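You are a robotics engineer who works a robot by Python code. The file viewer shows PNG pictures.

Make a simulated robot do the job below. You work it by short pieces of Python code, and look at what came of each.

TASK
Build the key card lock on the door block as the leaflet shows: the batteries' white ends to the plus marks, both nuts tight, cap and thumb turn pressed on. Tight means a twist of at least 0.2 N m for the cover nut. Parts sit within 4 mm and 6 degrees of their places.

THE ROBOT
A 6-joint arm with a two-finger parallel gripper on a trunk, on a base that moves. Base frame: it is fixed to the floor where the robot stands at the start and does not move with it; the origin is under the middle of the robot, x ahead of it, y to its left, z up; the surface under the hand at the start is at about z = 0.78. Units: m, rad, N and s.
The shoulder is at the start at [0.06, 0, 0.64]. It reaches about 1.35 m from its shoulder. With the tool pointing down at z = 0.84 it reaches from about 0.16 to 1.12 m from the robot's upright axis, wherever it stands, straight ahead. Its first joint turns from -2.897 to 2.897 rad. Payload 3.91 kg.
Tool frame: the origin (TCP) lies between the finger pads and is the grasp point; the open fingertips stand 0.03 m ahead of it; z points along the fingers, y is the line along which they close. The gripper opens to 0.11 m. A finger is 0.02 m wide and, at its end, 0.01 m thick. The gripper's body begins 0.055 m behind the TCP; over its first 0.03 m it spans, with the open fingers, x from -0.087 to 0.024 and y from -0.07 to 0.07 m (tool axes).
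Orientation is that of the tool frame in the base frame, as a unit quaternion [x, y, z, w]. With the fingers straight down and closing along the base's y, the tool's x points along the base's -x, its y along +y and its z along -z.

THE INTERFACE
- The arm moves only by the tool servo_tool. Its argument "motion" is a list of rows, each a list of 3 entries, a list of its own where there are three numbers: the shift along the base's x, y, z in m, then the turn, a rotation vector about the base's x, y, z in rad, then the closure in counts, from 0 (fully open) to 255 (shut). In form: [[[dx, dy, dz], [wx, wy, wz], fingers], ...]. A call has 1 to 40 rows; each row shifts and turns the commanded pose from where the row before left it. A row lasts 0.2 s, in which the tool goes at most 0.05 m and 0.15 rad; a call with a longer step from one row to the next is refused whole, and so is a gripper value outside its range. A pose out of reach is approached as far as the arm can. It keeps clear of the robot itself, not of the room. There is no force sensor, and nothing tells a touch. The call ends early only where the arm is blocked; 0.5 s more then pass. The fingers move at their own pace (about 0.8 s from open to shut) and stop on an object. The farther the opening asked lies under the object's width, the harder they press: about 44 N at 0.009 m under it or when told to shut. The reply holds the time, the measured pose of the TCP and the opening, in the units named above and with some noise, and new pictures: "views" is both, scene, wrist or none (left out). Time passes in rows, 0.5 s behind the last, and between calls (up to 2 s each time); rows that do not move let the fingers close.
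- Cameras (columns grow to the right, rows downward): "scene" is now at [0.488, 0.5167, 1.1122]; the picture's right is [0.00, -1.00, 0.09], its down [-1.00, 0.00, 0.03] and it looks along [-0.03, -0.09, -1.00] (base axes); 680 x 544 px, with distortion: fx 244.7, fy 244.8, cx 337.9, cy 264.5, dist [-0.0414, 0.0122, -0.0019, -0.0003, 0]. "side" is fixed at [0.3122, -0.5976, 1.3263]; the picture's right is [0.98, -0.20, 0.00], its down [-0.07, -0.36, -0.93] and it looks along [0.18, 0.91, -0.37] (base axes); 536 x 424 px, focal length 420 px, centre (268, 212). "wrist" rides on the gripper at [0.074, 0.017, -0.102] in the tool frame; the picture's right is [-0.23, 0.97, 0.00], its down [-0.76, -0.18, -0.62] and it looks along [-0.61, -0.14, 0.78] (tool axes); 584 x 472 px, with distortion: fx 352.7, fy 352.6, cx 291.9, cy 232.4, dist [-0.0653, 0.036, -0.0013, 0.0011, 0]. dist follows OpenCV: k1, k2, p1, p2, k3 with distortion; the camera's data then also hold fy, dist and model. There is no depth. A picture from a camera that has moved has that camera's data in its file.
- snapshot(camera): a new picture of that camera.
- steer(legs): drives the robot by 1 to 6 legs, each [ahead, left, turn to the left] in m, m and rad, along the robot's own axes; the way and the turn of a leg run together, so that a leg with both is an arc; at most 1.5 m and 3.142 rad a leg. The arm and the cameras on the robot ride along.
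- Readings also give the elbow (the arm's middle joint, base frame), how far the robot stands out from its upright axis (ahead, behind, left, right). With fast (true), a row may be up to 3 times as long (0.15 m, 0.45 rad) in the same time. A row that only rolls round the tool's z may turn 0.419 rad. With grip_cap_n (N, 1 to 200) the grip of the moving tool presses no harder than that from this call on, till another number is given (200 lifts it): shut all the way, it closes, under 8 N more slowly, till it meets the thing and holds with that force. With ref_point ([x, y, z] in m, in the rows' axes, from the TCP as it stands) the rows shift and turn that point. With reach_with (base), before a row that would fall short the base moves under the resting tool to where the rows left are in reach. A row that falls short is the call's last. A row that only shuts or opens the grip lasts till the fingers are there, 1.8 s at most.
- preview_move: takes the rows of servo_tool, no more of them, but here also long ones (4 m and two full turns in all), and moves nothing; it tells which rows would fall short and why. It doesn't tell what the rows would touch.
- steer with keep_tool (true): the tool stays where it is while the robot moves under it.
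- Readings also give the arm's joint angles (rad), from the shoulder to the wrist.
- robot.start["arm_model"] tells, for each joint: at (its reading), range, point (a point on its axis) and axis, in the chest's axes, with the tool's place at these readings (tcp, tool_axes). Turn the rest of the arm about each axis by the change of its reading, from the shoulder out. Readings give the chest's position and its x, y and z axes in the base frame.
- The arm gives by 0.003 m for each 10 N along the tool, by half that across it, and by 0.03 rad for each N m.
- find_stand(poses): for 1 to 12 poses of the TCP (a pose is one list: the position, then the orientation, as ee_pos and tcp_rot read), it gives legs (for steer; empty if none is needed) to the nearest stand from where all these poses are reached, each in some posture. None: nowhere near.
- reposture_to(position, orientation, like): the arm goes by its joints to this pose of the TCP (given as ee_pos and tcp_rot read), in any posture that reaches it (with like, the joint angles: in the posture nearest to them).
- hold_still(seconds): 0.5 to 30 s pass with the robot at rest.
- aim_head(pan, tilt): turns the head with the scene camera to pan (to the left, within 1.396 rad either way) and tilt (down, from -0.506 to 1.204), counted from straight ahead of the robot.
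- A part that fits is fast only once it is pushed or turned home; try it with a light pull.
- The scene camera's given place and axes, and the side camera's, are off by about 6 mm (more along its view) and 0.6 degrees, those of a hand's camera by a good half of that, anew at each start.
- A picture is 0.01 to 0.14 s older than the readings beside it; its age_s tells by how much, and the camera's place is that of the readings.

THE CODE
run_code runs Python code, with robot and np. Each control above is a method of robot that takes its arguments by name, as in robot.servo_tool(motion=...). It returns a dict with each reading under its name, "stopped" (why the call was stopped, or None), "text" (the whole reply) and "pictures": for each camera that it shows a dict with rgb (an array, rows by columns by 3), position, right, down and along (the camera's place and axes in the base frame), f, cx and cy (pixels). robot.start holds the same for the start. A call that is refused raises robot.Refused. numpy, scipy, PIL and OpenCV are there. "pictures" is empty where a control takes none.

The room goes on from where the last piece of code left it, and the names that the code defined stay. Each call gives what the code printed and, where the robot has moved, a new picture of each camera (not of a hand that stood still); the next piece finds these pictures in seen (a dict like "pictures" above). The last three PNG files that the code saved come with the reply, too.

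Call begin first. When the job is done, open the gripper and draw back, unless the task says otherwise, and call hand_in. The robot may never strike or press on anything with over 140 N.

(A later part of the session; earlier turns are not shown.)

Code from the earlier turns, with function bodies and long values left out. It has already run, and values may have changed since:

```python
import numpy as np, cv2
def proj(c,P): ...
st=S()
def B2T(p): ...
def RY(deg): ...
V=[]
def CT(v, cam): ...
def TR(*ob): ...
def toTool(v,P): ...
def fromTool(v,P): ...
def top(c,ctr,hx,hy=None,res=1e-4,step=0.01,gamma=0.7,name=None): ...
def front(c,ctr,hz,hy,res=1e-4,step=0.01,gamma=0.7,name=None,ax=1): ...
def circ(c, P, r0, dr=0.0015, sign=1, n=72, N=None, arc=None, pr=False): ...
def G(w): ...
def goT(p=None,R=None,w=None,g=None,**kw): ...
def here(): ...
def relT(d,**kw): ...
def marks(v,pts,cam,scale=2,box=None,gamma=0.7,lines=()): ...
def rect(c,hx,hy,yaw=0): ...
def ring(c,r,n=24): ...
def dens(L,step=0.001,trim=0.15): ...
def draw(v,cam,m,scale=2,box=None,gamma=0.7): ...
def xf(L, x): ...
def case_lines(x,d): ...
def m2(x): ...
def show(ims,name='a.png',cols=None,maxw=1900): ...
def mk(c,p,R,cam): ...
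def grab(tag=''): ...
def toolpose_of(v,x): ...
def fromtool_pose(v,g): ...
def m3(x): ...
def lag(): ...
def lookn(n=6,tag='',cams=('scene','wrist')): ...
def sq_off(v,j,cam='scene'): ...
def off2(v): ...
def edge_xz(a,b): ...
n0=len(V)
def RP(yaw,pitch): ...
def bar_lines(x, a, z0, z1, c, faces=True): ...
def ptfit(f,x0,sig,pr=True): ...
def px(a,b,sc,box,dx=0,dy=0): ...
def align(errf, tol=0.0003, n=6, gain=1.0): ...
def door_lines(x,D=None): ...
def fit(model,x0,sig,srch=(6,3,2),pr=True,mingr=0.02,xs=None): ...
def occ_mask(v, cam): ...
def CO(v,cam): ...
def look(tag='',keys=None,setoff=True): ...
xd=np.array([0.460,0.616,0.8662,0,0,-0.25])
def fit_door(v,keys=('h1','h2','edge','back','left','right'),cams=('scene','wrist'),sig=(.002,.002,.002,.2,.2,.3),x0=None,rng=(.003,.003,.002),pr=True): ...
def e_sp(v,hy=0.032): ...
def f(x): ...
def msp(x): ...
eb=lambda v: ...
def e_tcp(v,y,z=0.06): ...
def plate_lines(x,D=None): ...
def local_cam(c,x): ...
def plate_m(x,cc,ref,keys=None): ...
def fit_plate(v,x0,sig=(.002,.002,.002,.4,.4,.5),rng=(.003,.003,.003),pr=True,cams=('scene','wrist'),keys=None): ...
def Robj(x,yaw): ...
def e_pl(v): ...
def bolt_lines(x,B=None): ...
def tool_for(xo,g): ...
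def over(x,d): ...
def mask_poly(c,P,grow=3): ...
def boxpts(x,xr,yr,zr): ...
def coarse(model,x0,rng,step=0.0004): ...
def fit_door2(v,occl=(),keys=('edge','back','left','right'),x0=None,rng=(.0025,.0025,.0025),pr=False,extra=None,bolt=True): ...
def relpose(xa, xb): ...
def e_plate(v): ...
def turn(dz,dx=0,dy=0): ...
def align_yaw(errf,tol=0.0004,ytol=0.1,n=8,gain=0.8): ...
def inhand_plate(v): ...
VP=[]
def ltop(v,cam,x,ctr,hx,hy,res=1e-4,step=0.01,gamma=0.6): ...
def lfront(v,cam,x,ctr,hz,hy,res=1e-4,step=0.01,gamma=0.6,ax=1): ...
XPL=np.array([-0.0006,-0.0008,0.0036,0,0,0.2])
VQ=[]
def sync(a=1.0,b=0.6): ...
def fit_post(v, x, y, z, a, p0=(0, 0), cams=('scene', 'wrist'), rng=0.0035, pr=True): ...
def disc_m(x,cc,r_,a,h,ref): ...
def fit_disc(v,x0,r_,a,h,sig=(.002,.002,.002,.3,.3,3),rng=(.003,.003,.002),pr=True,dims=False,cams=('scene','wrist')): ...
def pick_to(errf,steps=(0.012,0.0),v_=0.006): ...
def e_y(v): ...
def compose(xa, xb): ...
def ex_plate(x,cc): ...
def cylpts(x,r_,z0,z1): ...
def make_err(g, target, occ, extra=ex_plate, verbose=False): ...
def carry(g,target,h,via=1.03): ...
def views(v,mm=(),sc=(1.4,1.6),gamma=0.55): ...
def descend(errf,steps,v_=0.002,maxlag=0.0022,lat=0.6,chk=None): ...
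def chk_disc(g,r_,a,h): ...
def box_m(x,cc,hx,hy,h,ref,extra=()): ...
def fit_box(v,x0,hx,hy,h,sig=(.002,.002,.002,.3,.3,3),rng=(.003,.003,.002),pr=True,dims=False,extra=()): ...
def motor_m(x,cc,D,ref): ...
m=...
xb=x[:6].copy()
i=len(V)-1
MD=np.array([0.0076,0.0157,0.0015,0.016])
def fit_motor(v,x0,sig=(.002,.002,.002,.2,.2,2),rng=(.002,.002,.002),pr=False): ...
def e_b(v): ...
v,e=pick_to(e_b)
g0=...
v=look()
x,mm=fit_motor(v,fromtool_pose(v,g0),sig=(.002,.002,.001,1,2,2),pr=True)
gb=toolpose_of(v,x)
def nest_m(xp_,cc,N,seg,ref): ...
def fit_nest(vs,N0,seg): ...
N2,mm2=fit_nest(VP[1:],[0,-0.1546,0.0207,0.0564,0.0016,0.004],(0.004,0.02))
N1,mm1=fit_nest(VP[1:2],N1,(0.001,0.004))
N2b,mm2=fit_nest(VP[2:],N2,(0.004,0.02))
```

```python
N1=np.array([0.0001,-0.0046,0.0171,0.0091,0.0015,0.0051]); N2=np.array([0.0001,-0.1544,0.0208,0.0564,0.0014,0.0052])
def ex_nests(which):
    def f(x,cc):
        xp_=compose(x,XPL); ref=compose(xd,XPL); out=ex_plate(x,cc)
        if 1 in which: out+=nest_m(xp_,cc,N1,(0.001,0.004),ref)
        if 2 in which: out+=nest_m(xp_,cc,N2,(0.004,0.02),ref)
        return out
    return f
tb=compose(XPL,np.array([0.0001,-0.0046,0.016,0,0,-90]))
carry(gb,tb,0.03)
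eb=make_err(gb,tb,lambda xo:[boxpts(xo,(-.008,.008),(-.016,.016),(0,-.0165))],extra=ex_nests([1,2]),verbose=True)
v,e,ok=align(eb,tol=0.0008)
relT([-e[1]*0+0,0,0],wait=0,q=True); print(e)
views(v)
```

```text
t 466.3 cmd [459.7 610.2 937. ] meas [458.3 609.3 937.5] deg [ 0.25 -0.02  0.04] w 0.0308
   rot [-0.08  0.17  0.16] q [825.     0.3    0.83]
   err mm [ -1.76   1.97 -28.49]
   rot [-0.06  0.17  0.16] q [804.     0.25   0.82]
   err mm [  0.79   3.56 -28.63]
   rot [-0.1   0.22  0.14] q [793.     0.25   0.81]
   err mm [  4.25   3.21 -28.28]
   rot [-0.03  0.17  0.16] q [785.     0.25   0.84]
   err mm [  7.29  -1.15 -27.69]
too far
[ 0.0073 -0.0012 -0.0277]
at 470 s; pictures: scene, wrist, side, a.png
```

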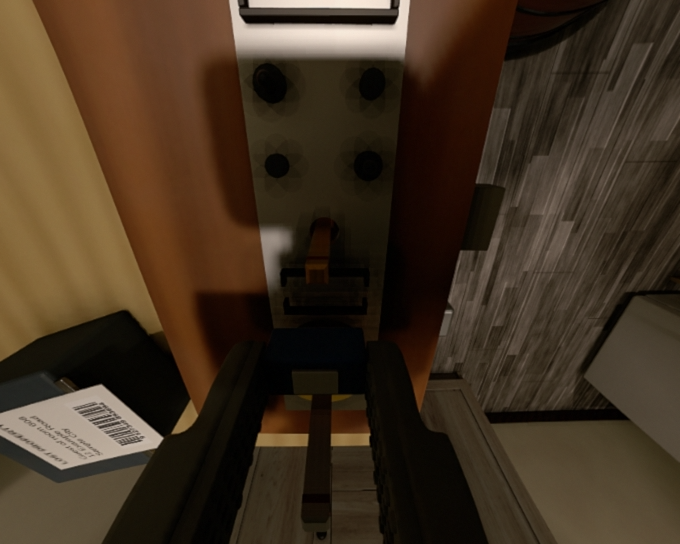

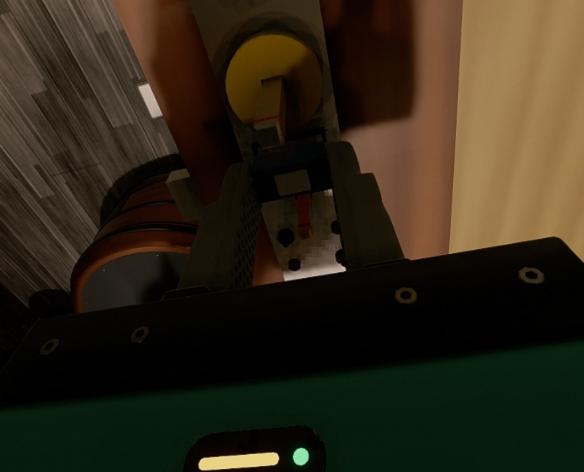

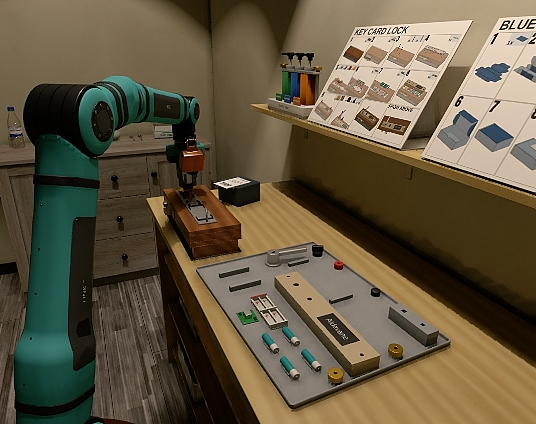

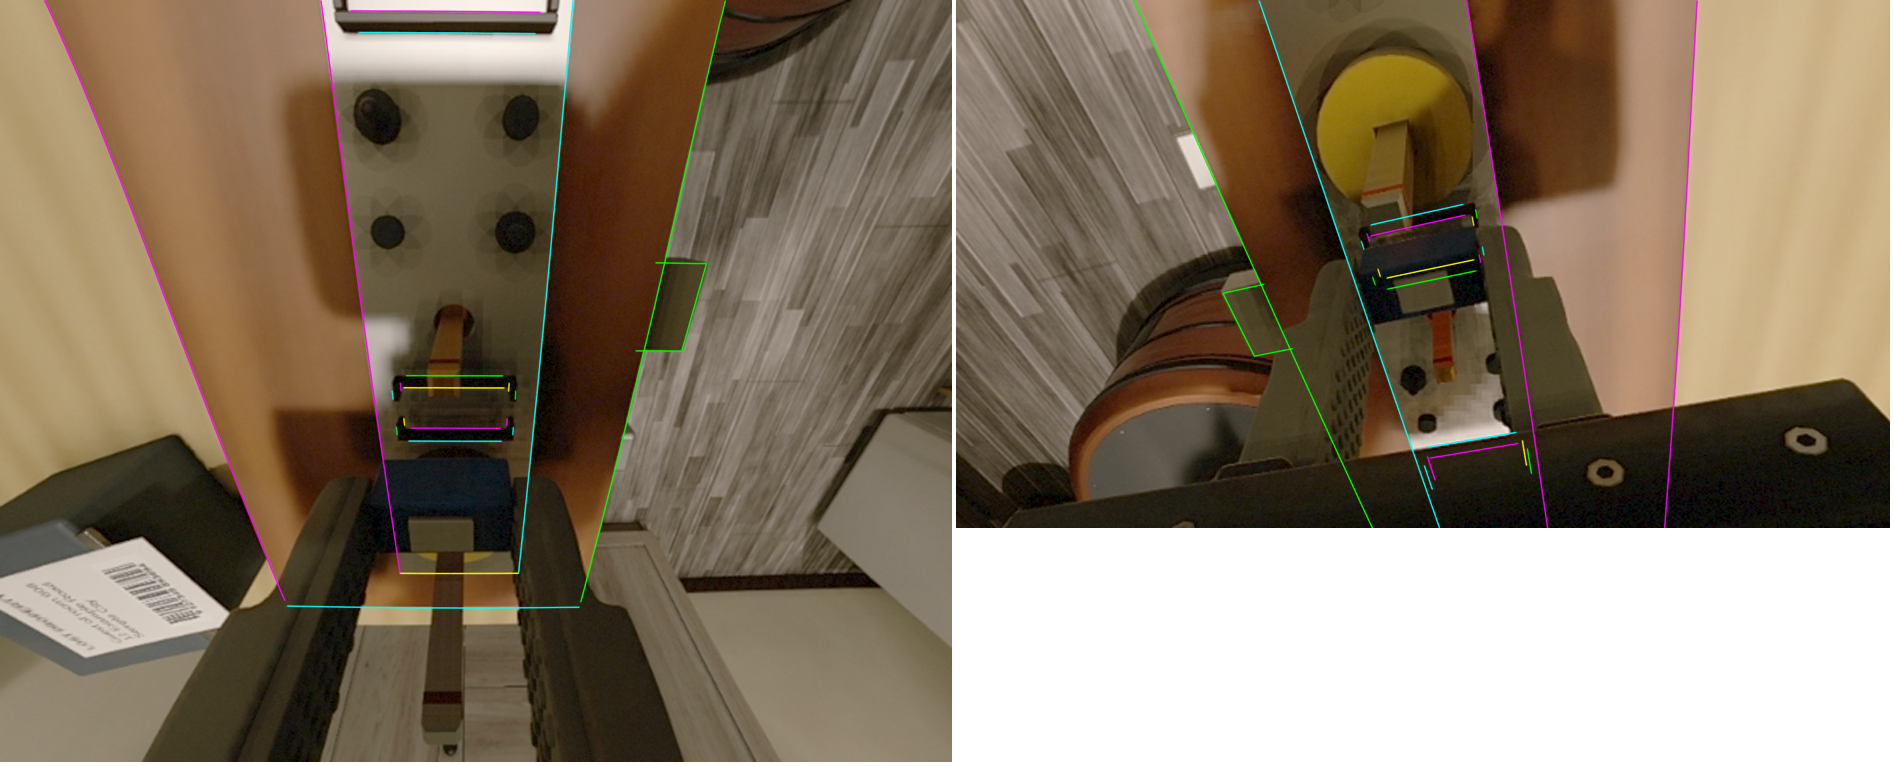

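```python
def make_err(g,target,occ,extra=ex_plate,verbose=False):
    def f(v):
        xo=fromtool_pose(v,g); x,mm=fit_door2(v,occ(xo),extra=extra,x0=st.xd,rng=(.003,.003,.004)); v['mm']=mm; v['xd']=x; v['xo']=xo; st.xd=np.r_[x[:3],xd[3:]]
        xt=compose(x,target); r_=relpose(xo,xt); v['rel']=r_; v['fq']=fit.q
        if verbose or fit.q[2]<0.75: print('   rot',np.round(r_[3:],2),'q',np.round(fit.q,2))
        return xt[:3]-xo[:3]
    return f
tb=compose(XPL,np.array([0.0001,-0.0046,0.016,0,0,-90]))
eb=make_err(gb,tb,lambda xo:[boxpts(xo,(-.008,.008),(-.016,.016),(0,-.0165))],extra=ex_nests([1,2]),verbose=True)
v=look(); e=eb(v); print(np.round(e*1e3,2), here(), v['w'])
views(v,v['mm'])
```

```text
rot [-0.04  0.18  0.15] q [791.     0.24   0.84]
[ -1.2   -7.29 -27.67] [0.4629 0.6189 0.937 ] 0.0308
at 470 s; pictures: scene, wrist, side, a.png
```

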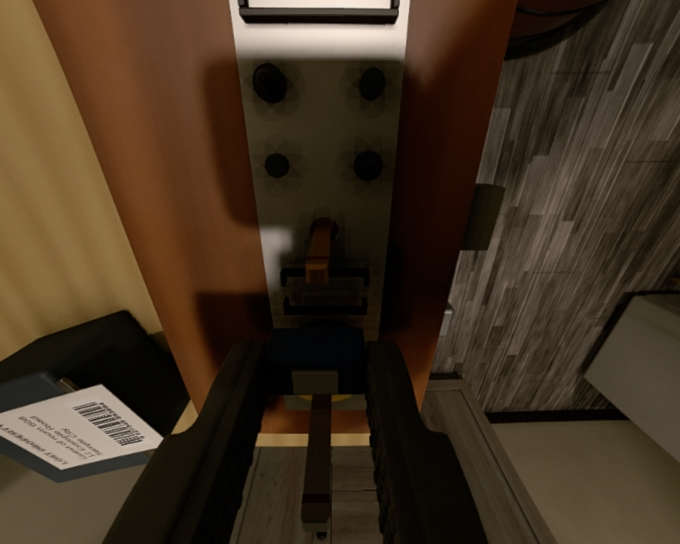

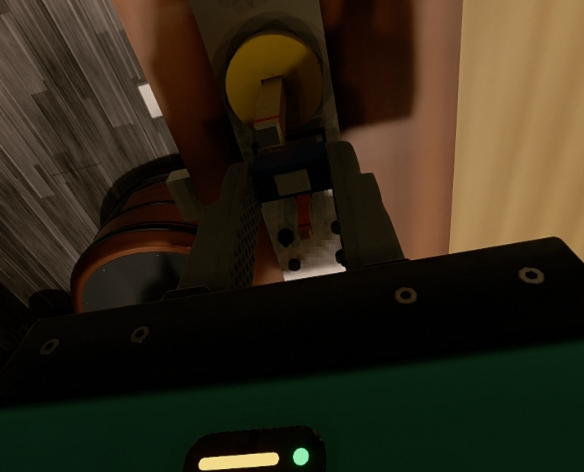

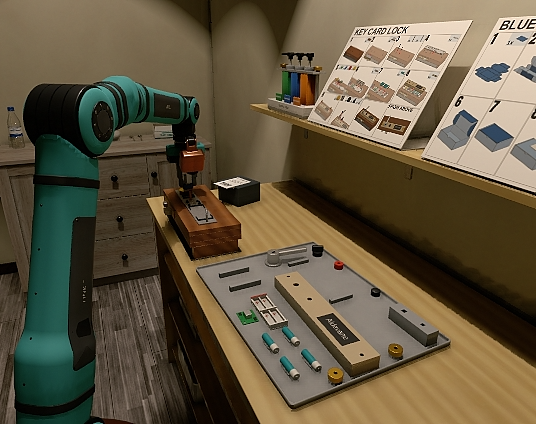

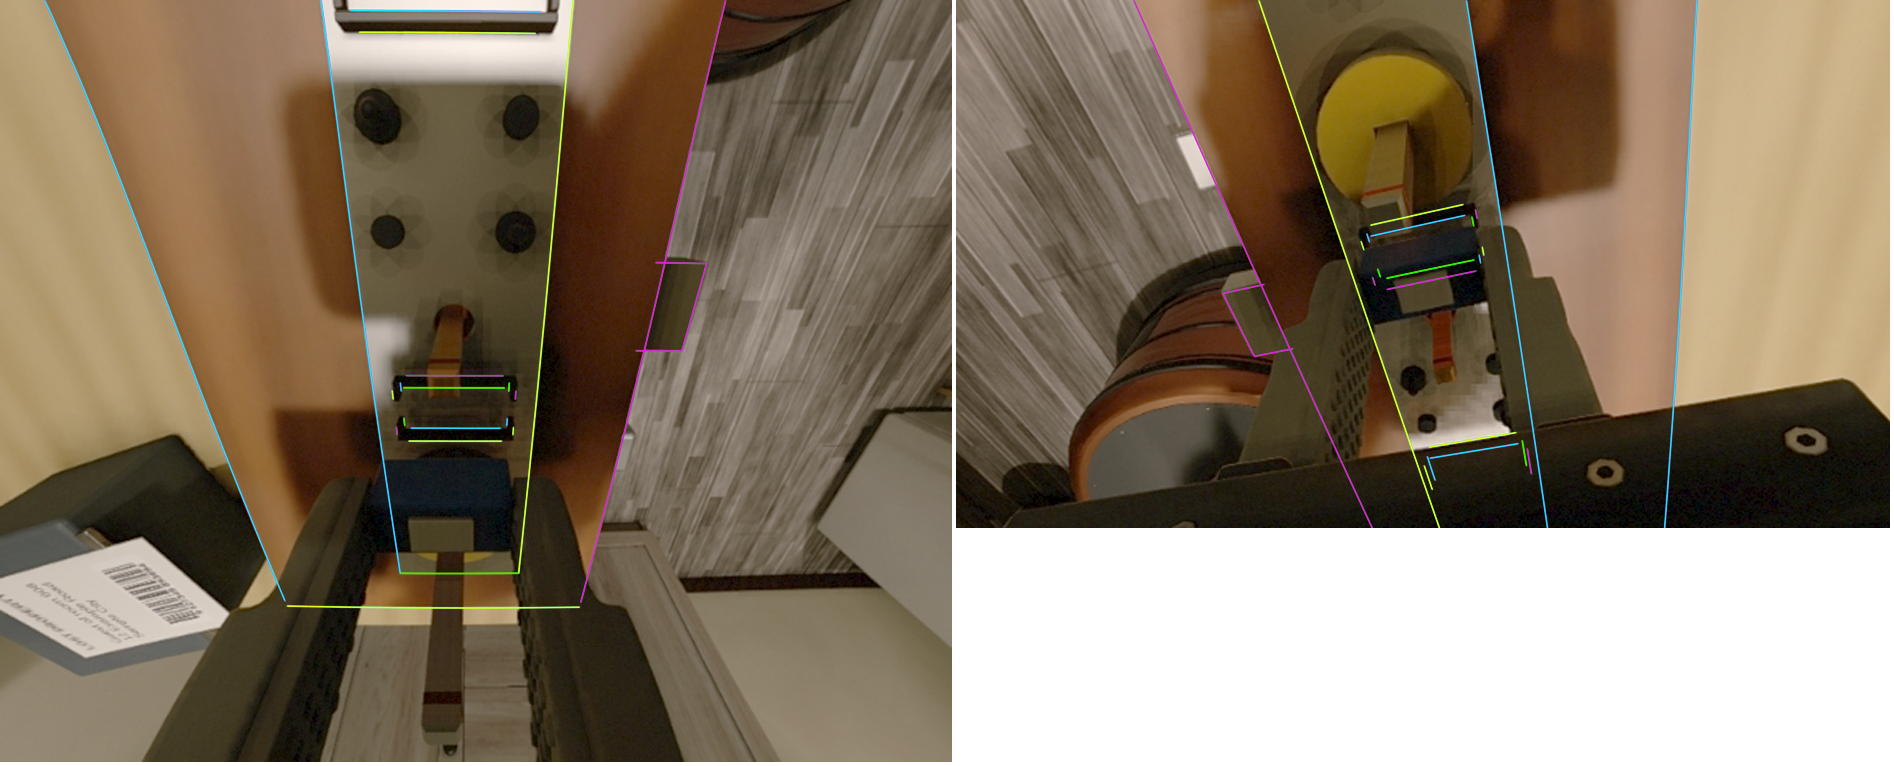

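```python
relT([e[0],e[1],0],v=0.004,wait=2,q=True)
v,e,ok=align(eb,tol=0.0008,gain=0.7)
assert ok
v,e,ok=descend(eb,[0.010,0.008])
v,e,ok=align(eb,tol=0.00045,gain=0.7)
views(v)
```

```text
rot [-0.04  0.18  0.17] q [792.     0.26   0.8 ]
   err mm [ -0.14  -0.61 -27.19]
   rot [-0.04  0.17  0.17] q [791.     0.25   0.82]
   rot [-0.02  0.11  0.14] q [723.     0.28   0.8 ]
   down 10.0: err mm [ -0.5    0.61 -16.65] lag -0.5 w 0.0308
   rot [-0.05  0.18  0.16] q [676.     0.35   0.75]
   down 8.0: err mm [-0.75  0.47 -8.62] lag -0.3 w 0.0308
   rot [-0.04  0.19  0.17] q [681.     0.34   0.77]
   err mm [-0.72  0.46 -8.62]
   rot [-0.05  0.22  0.14] q [678.     0.34   0.76]
   err mm [ 0.17 -0.22 -9.02]
at 477 s; pictures: scene, wrist, side, a.png
```

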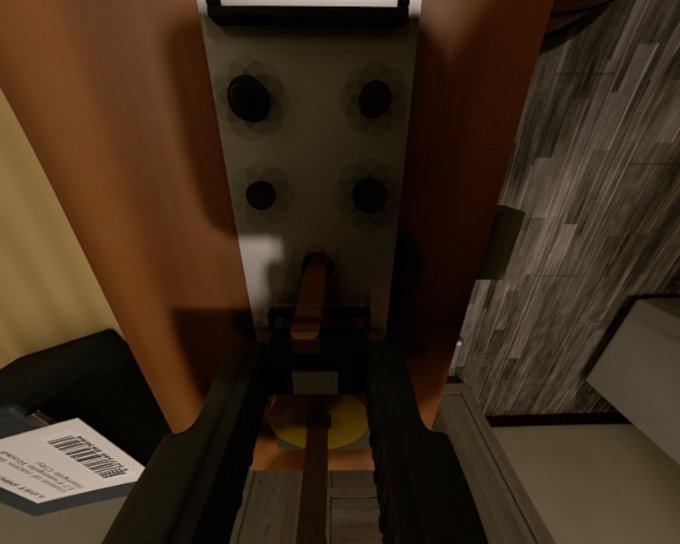

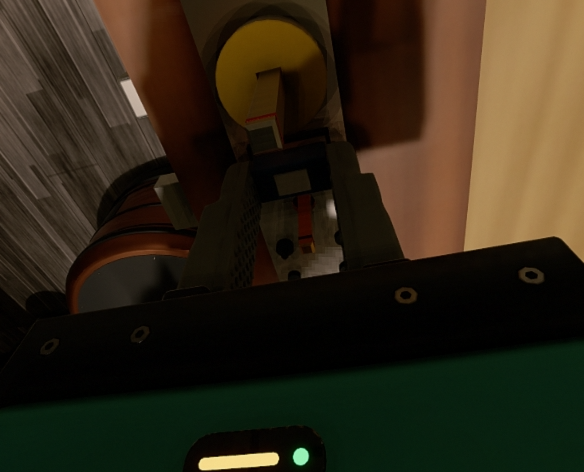

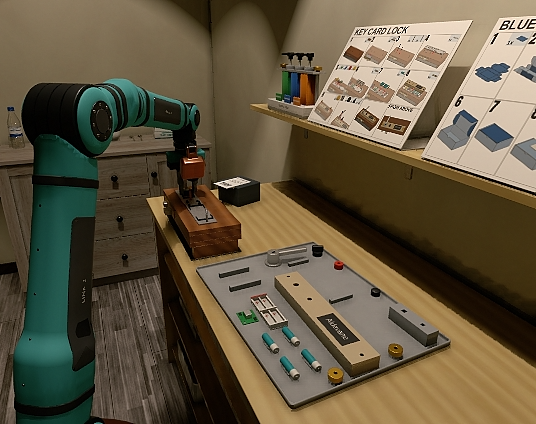

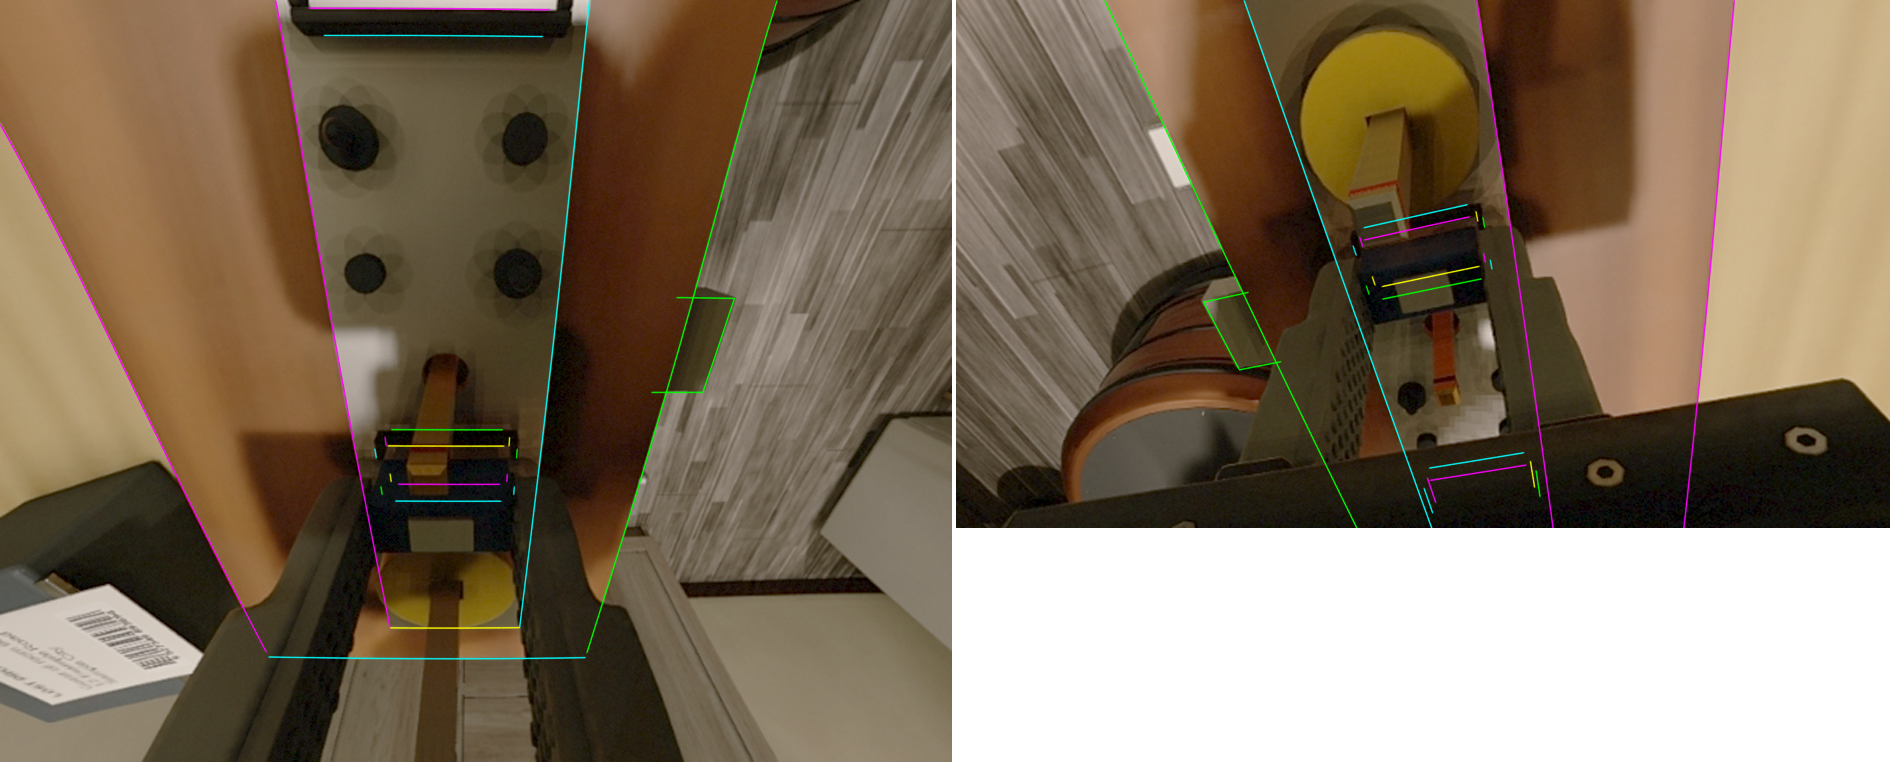

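```python
xo=fromtool_pose(v,gb); print('motor top - fingertip', (xo[2]-(here()[2]-0.0293))*1e3, gb)
def chk_m(v):
    x0=fromtool_pose(v,gb); x,mm=fit_motor(v,x0,sig=(.001,.001,.002,3,3,3),rng=(0,0,.002)); q=relpose(x,x0); v['mh']=mm
    print('   in hand',np.round(q[:3]*1e3,1),np.round(q[3:],1))
    return not(abs(q[2])>0.0012 or max(abs(q[3:5]))>3)
v,e,ok=descend(eb,[0.003,0.002,0.002,None],chk=chk_m)
views(v,v['mh'])
```

```text
motor top - fingertip 8.092054242933578 (array([ 0.0002, -0.0002,  0.0212]), array([[-0.9999,  0.0038,  0.0095],
       [ 0.0038,  1.    ,  0.004 ],
       [-0.0094,  0.004 , -0.9999]]))
   rot [-0.05  0.22  0.14] q [679.     0.34   0.76]
   rot [-0.04  0.24  0.16] q [607.     0.33   0.73]
   down 3.0: err mm [ 1.06 -0.49 -5.73] lag -0.3 w 0.0308
   in hand [ 0.1  0.1 -0.1] [ 0.7 -0.7  0.5]
   rot [-0.08  0.25  0.16] q [572.     0.33   0.74]
   down 2.0: err mm [-0.01 -0.22 -4.05] lag 0.2 w 0.0308
   in hand [ 0.1  0.1 -0. ] [ 0.5 -1.   0.1]
   rot [0.01 0.29 0.21] q [553.     0.3    0.76]
   down 2.0: err mm [-0.05  0.2  -2.27] lag 0.3 w 0.0308
   in hand [-0.   0.1  0.2] [-0.6 -0.5 -0.4]
   rot [-0.07  0.29  0.18] q [557.     0.34   0.77]
   down 2.6: err mm [-0.06  0.45 -1.31] lag 1.8 w 0.0308
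   in hand [-0.   0.2  0.2] [ 1.3 -1.8  0.5]
at 482 s; pictures: scene, wrist, side, a.png
```

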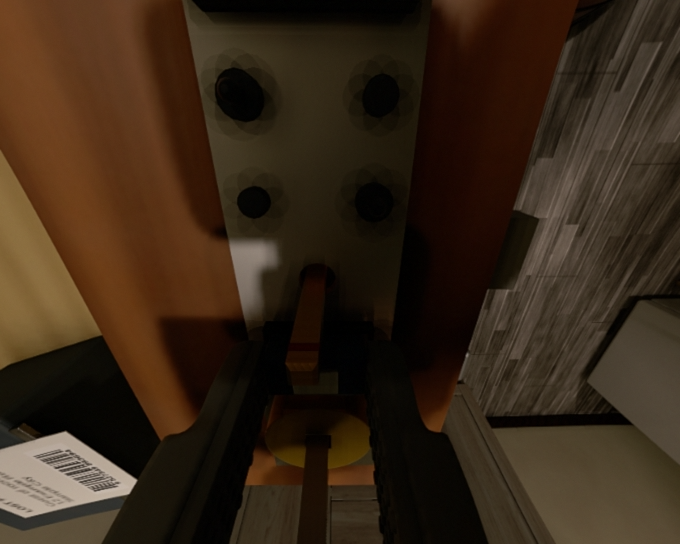

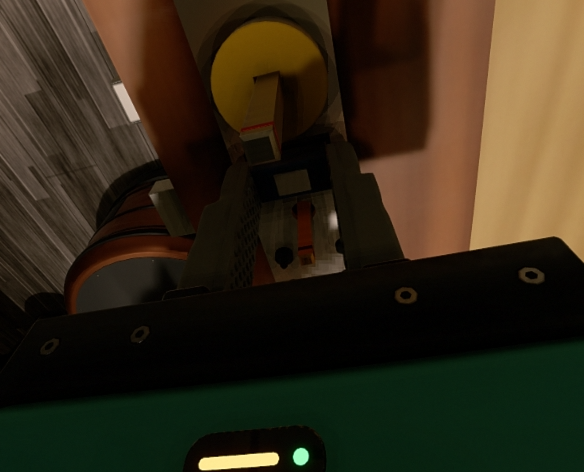

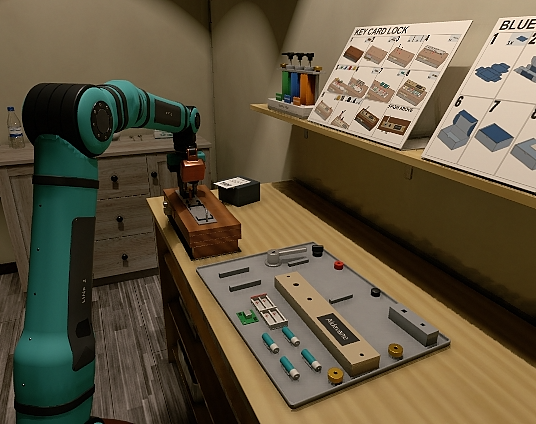

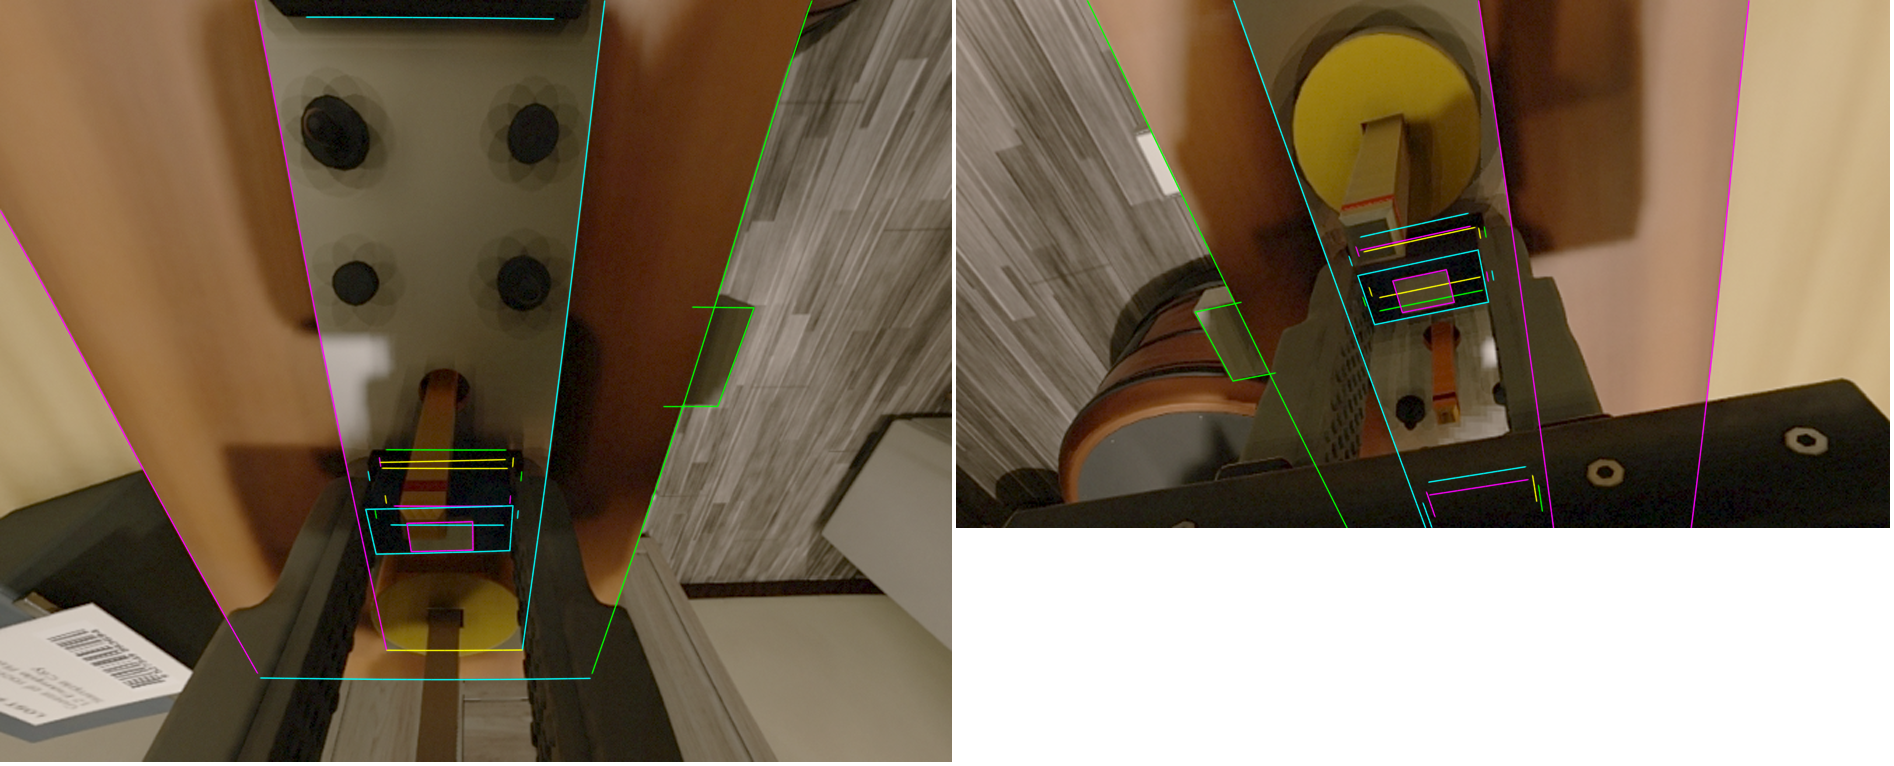

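```python
relT([0,0,-0.001],v=0.001,wait=2,q=True); v=look(); e=eb(v); print(np.round(e*1e3,2),np.round(lag()*1e3,1)); chk_m(v)
relT([0,0,0.0015],v=0.001,wait=1,q=True)
goT(w=0.040,wait=3)
v=look(); e=eb(v); x0=fromtool_pose(v,gb); x,mm=fit_motor(v,x0,sig=(.001,.001,.002,3,3,3)); print(np.round(relpose(x,compose(v['xd'],XPL))*[1e3,1e3,1e3,1,1,1],2))
relT([0,0,0.05],v=0.008,wait=2)
v=look(); e=eb(v); x0=compose(v['xd'],tb); x,mm=fit_motor(v,x0,sig=(.001,.001,.002,3,3,3)); print(np.round(relpose(x,compose(v['xd'],XPL))*[1e3,1e3,1e3,1,1,1],2))
r1,m1=fit_post(v,v['xd'],-0.032,0.041,0.003)
views(v,mm+m1)
```

```text
rot [-0.13 -0.05  0.15] q [555.     0.35   0.77]
[-0.12  0.26 -1.22] [-0.4  0.2  3. ]
   in hand [0.1 0.2 0.1] [ 0.8 -1.2  0.3]
t 484.6 cmd [461.5 611.5 909.9] meas [461.6 611.7 910.4] deg [-0.15  0.11  0.2 ] w 0.0401
   rot [-0.21 -0.02  0.15] q [590.     0.32   0.78]
[  0.51  -4.41  17.26  -1.31   0.63 -91.18]
t 486.9 cmd [461.5 611.5 959.9] meas [462.8 613.  960.3] deg [-0.15  0.11  0.2 ] w 0.0401
   rot [-0.25 -0.04  0.16] q [1036.      0.28    0.83]
[  0.64  -4.13  17.47  -0.45   0.31 -89.67]
post top [-0.17 -0.22 40.96] [ 0.1 -0.5 -0.9] [112.     0.13   0.87]
at 487 s; pictures: scene, wrist, side, a.png
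```

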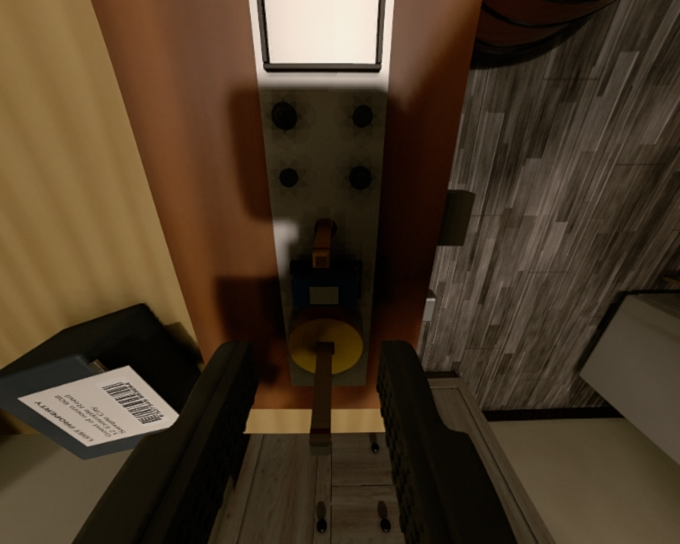

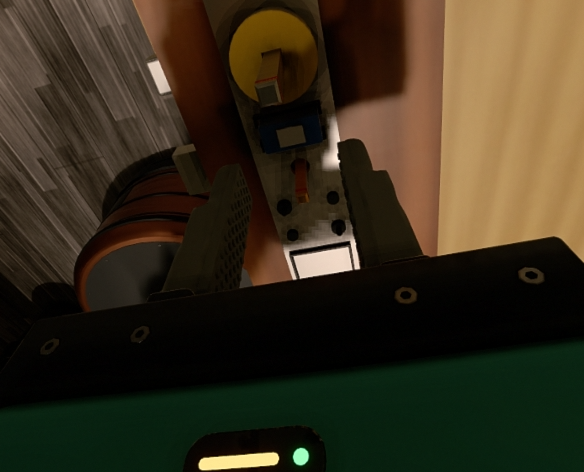

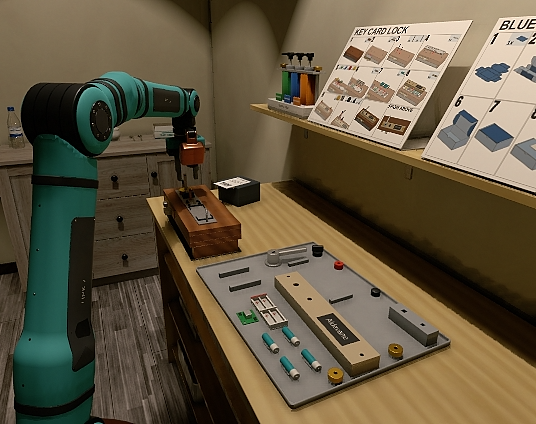

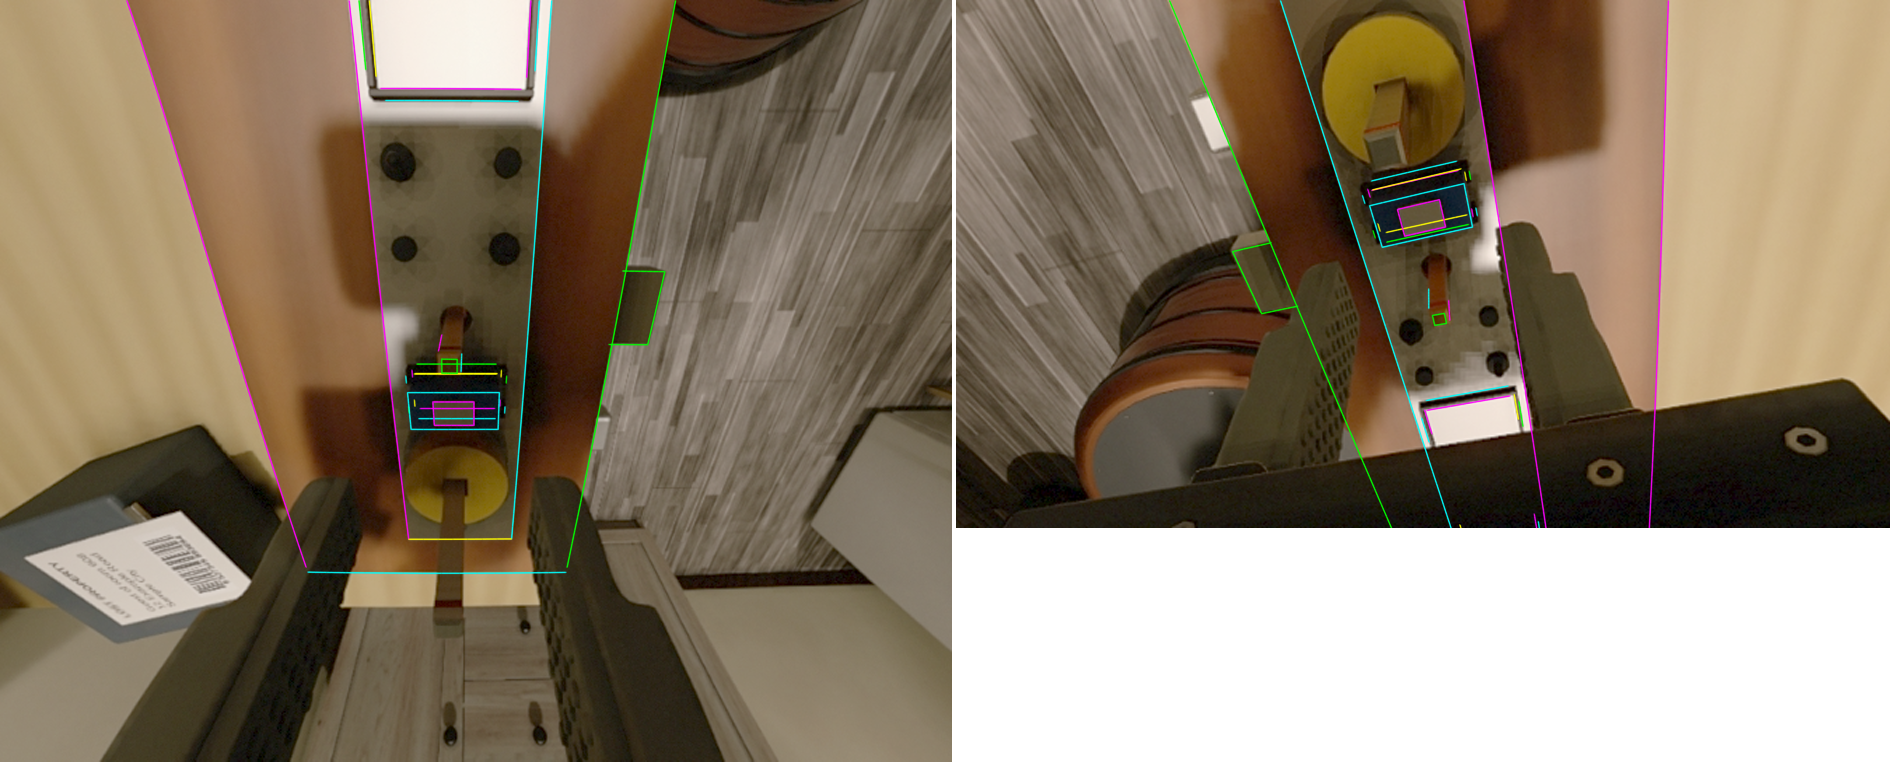

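```python
vA=v
relT([0,0,0.025],v=0.01,wait=0,q=True)
relT([0.0,-0.06,0],v=0.02,wait=1,q=True)
relT([0,0,-0.045],v=0.012,wait=2,q=True)
vB=look(); x,mm=fit_door2(vB,[],extra=ex_nests([2]),x0=st.xd,rng=(.003,.003,.004)); vB['xd']=x; print(np.round(x,4),fit.q)
def crop(v,cam,P,rad=30,scale=8,gamma=0.45,m=()):
    uv=proj(CT(v,cam),np.array([P]))[0]; H,W=v[cam]['rgb'].shape[:2]
    box=(int(max(0,uv[0]-rad)),int(max(0,uv[1]-rad)),int(min(W,uv[0]+rad)),int(min(H,uv[1]+rad)))
    if box[2]-box[0]<5 or box[3]-box[1]<5: return np.zeros((10,10,3),np.uint8)
    return draw(v,cam,list(m),scale,box,gamma)
ims=[]
for P in ([-.016,-.057,.005],[.0163,-.0813,.005]):
    for vv in (vA,vB):
        for cam in ('scene','wrist'):
            ims.append(crop(vv,cam,xf([P],compose(vv['xd'],XPL))[0],rad=28))
show(ims,cols=4)
```

```text
[ 0.4615  0.6168  0.8695 -0.0582 -0.1742 -0.1743] (911, np.float64(0.23930888426064204), np.float64(0.8704720087815587))
at 491 s; pictures: scene, wrist, side, a.png
```

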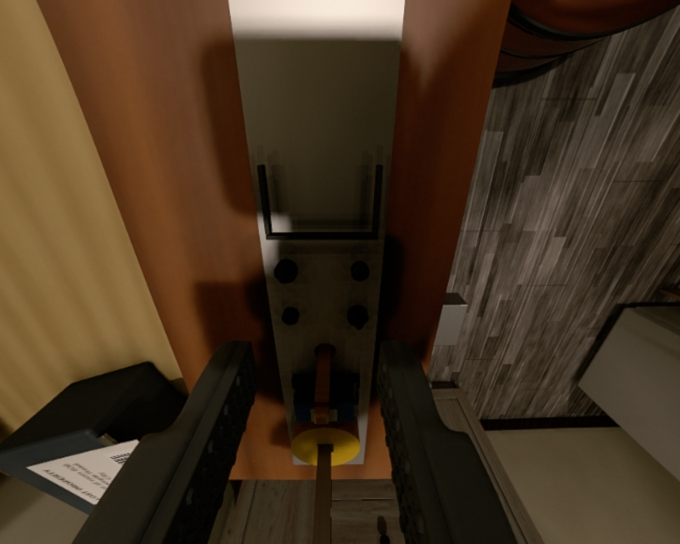

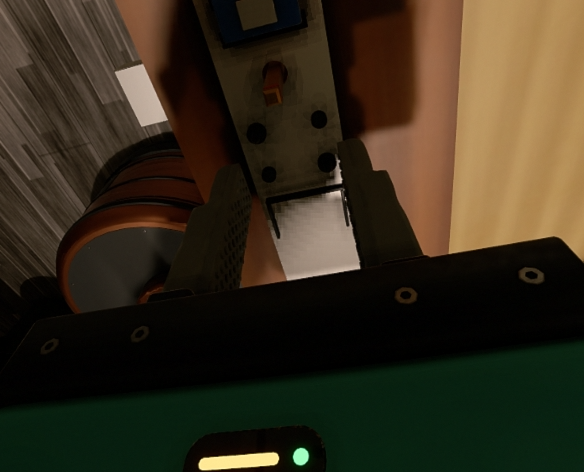

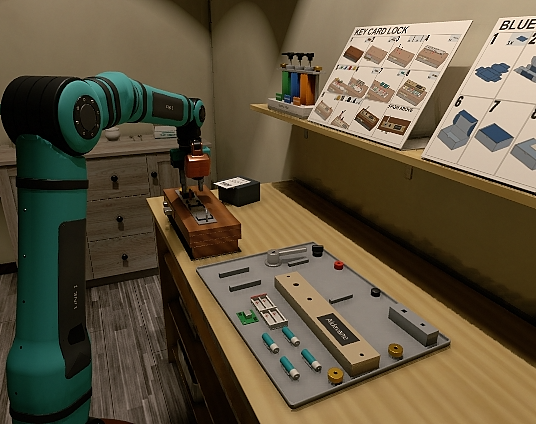

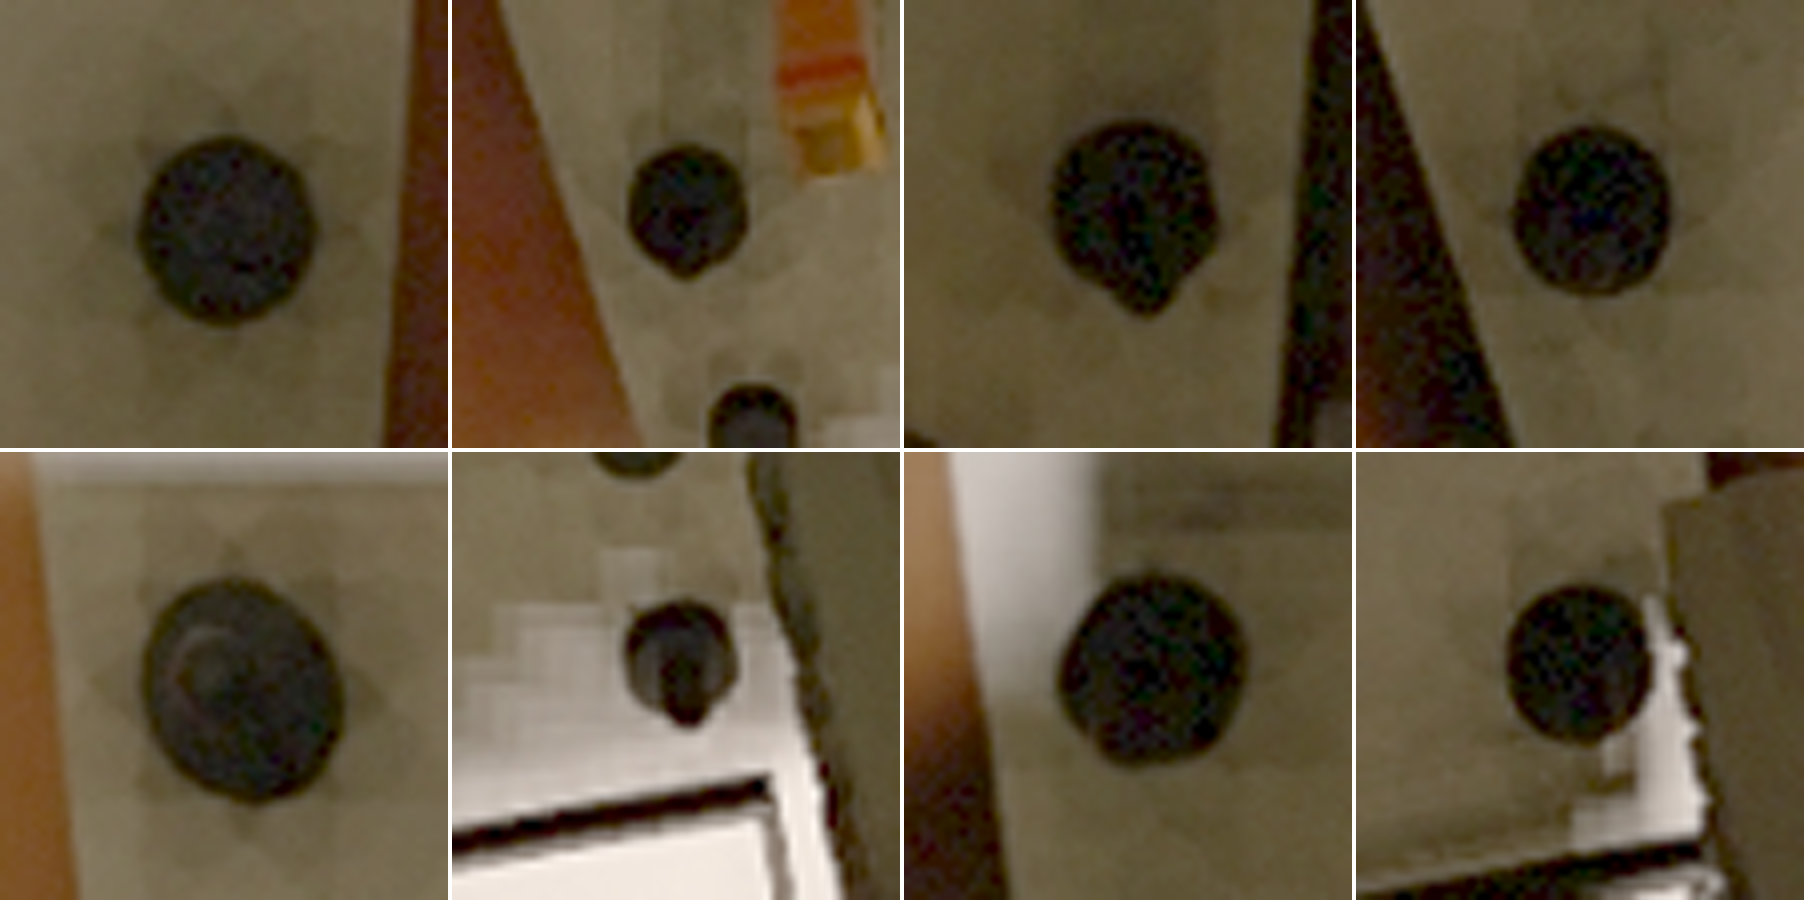

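```python
def cyl_sil(c,x,cx,cy,r_,z0,z1,ref=None,n=12):
    C=local_cam(c,x if ref is None else ref); th=np.arctan2(C[1]-cy,C[0]-cx)
    t=th+np.linspace(-1.45,1.45,n); near=np.c_[cx+r_*np.cos(t),cy+r_*np.sin(t),z0+0*t]
    far=np.c_[cx-r_*np.cos(t),cy-r_*np.sin(t),z1+0*t]
    return [(c,xf(near,x)),(c,xf(far,x))]
ccs=[(CO(vv,cam),compose(vv['xd'],XPL)) for vv in (vA,vB) for cam in ('scene','wrist')]
BS=[]
for P,r0 in (([-.016,-.057],.004),([.0163,-.0813],.004),([.016,-.057],.0033),([-.016,-.0813],.0033)):
    m=lambda q:[l for c,x in ccs for l in cyl_sil(c,x,q[0],q[1],q[2],0,q[3])]
    q=fit(m,[P[0],P[1],r0,.005],[.002,.002,.001,.002],srch=(4,3,2,2),pr=False); print(np.round(q*1e3,2),np.round(fit.q,2)); BS.append(q)
ims=[]
for q in BS[:2]:
    for k,vv in enumerate((vA,vB)):
        for j,cam in enumerate(('scene','wrist')):
            c,x=ccs[2*k+j]
            ims.append(crop(vv,cam,xf([[q[0],q[1],.005]],x)[0],rad=28,m=cyl_sil(c,x,q[0],q[1],q[2],0,q[3])+[(c,xf([[q[0],q[1],q[3]],[q[0],q[1],.013]],x))]))
show(ims,cols=4)
```

```text
[-16.06 -56.89   4.92   4.45] [86.    0.1   0.98]
[ 16.06 -80.96   4.9    4.53] [83.    0.14  0.96]
[ 16.08 -56.89   3.86   4.42] [88.    0.08  1.  ]
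[-16.06 -81.     3.92   4.29] [88.   0.1  1. ]
at 491 s; pictures: a.png
```

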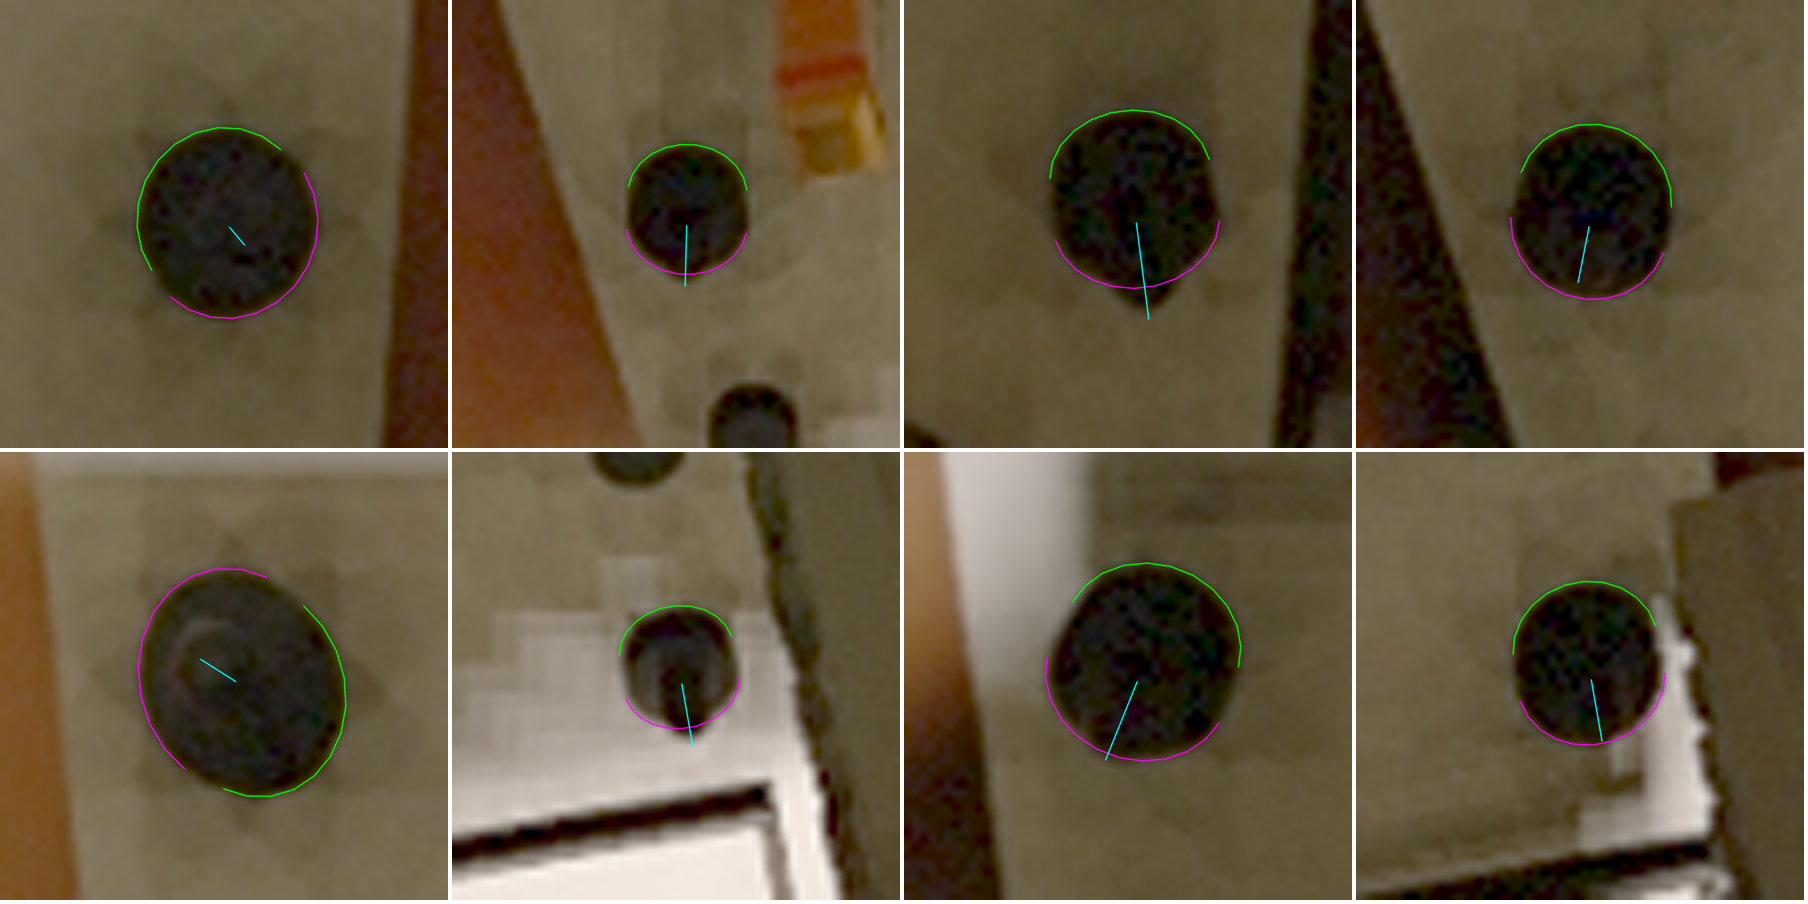

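```python
goT([0.4615,0.55,1.03],v=0.02,wait=0,q=True)
goT([0.55,0.25,1.03],RY(5),v=0.035,ws=0.12,wait=0,q=True,w=0.036)
goT([0.66,0.161,0.90],v=0.03,wait=1,q=True); sync()
goT([0.742,0.161,0.858],v=0.015,wait=2)
v=look(); x,mm=fit_disc(v,np.array([0.742,0.161,0.800,0,0,5]),0.01175,0.00365,0.014,dims=True)
print(np.round(lag()*1e3,1))
show([draw(v,'scene',mm,8,'auto'),draw(v,'wrist',mm,8,'auto')])
```

```text
t 499.2 cmd [742. 161. 858.] meas [740.7 160.8 857.3] deg [-0.07  0.03 -0.13] w 0.0358
fit n 299 med px 0.18 inl 0.92 x [0.7436 0.1618 0.7999 0.0523 0.0012 6.7637 0.0119 0.0038 0.0143]
[-1.4 -0.4 -0.7]
at 500 s; pictures: scene, wrist, side, a.png
```

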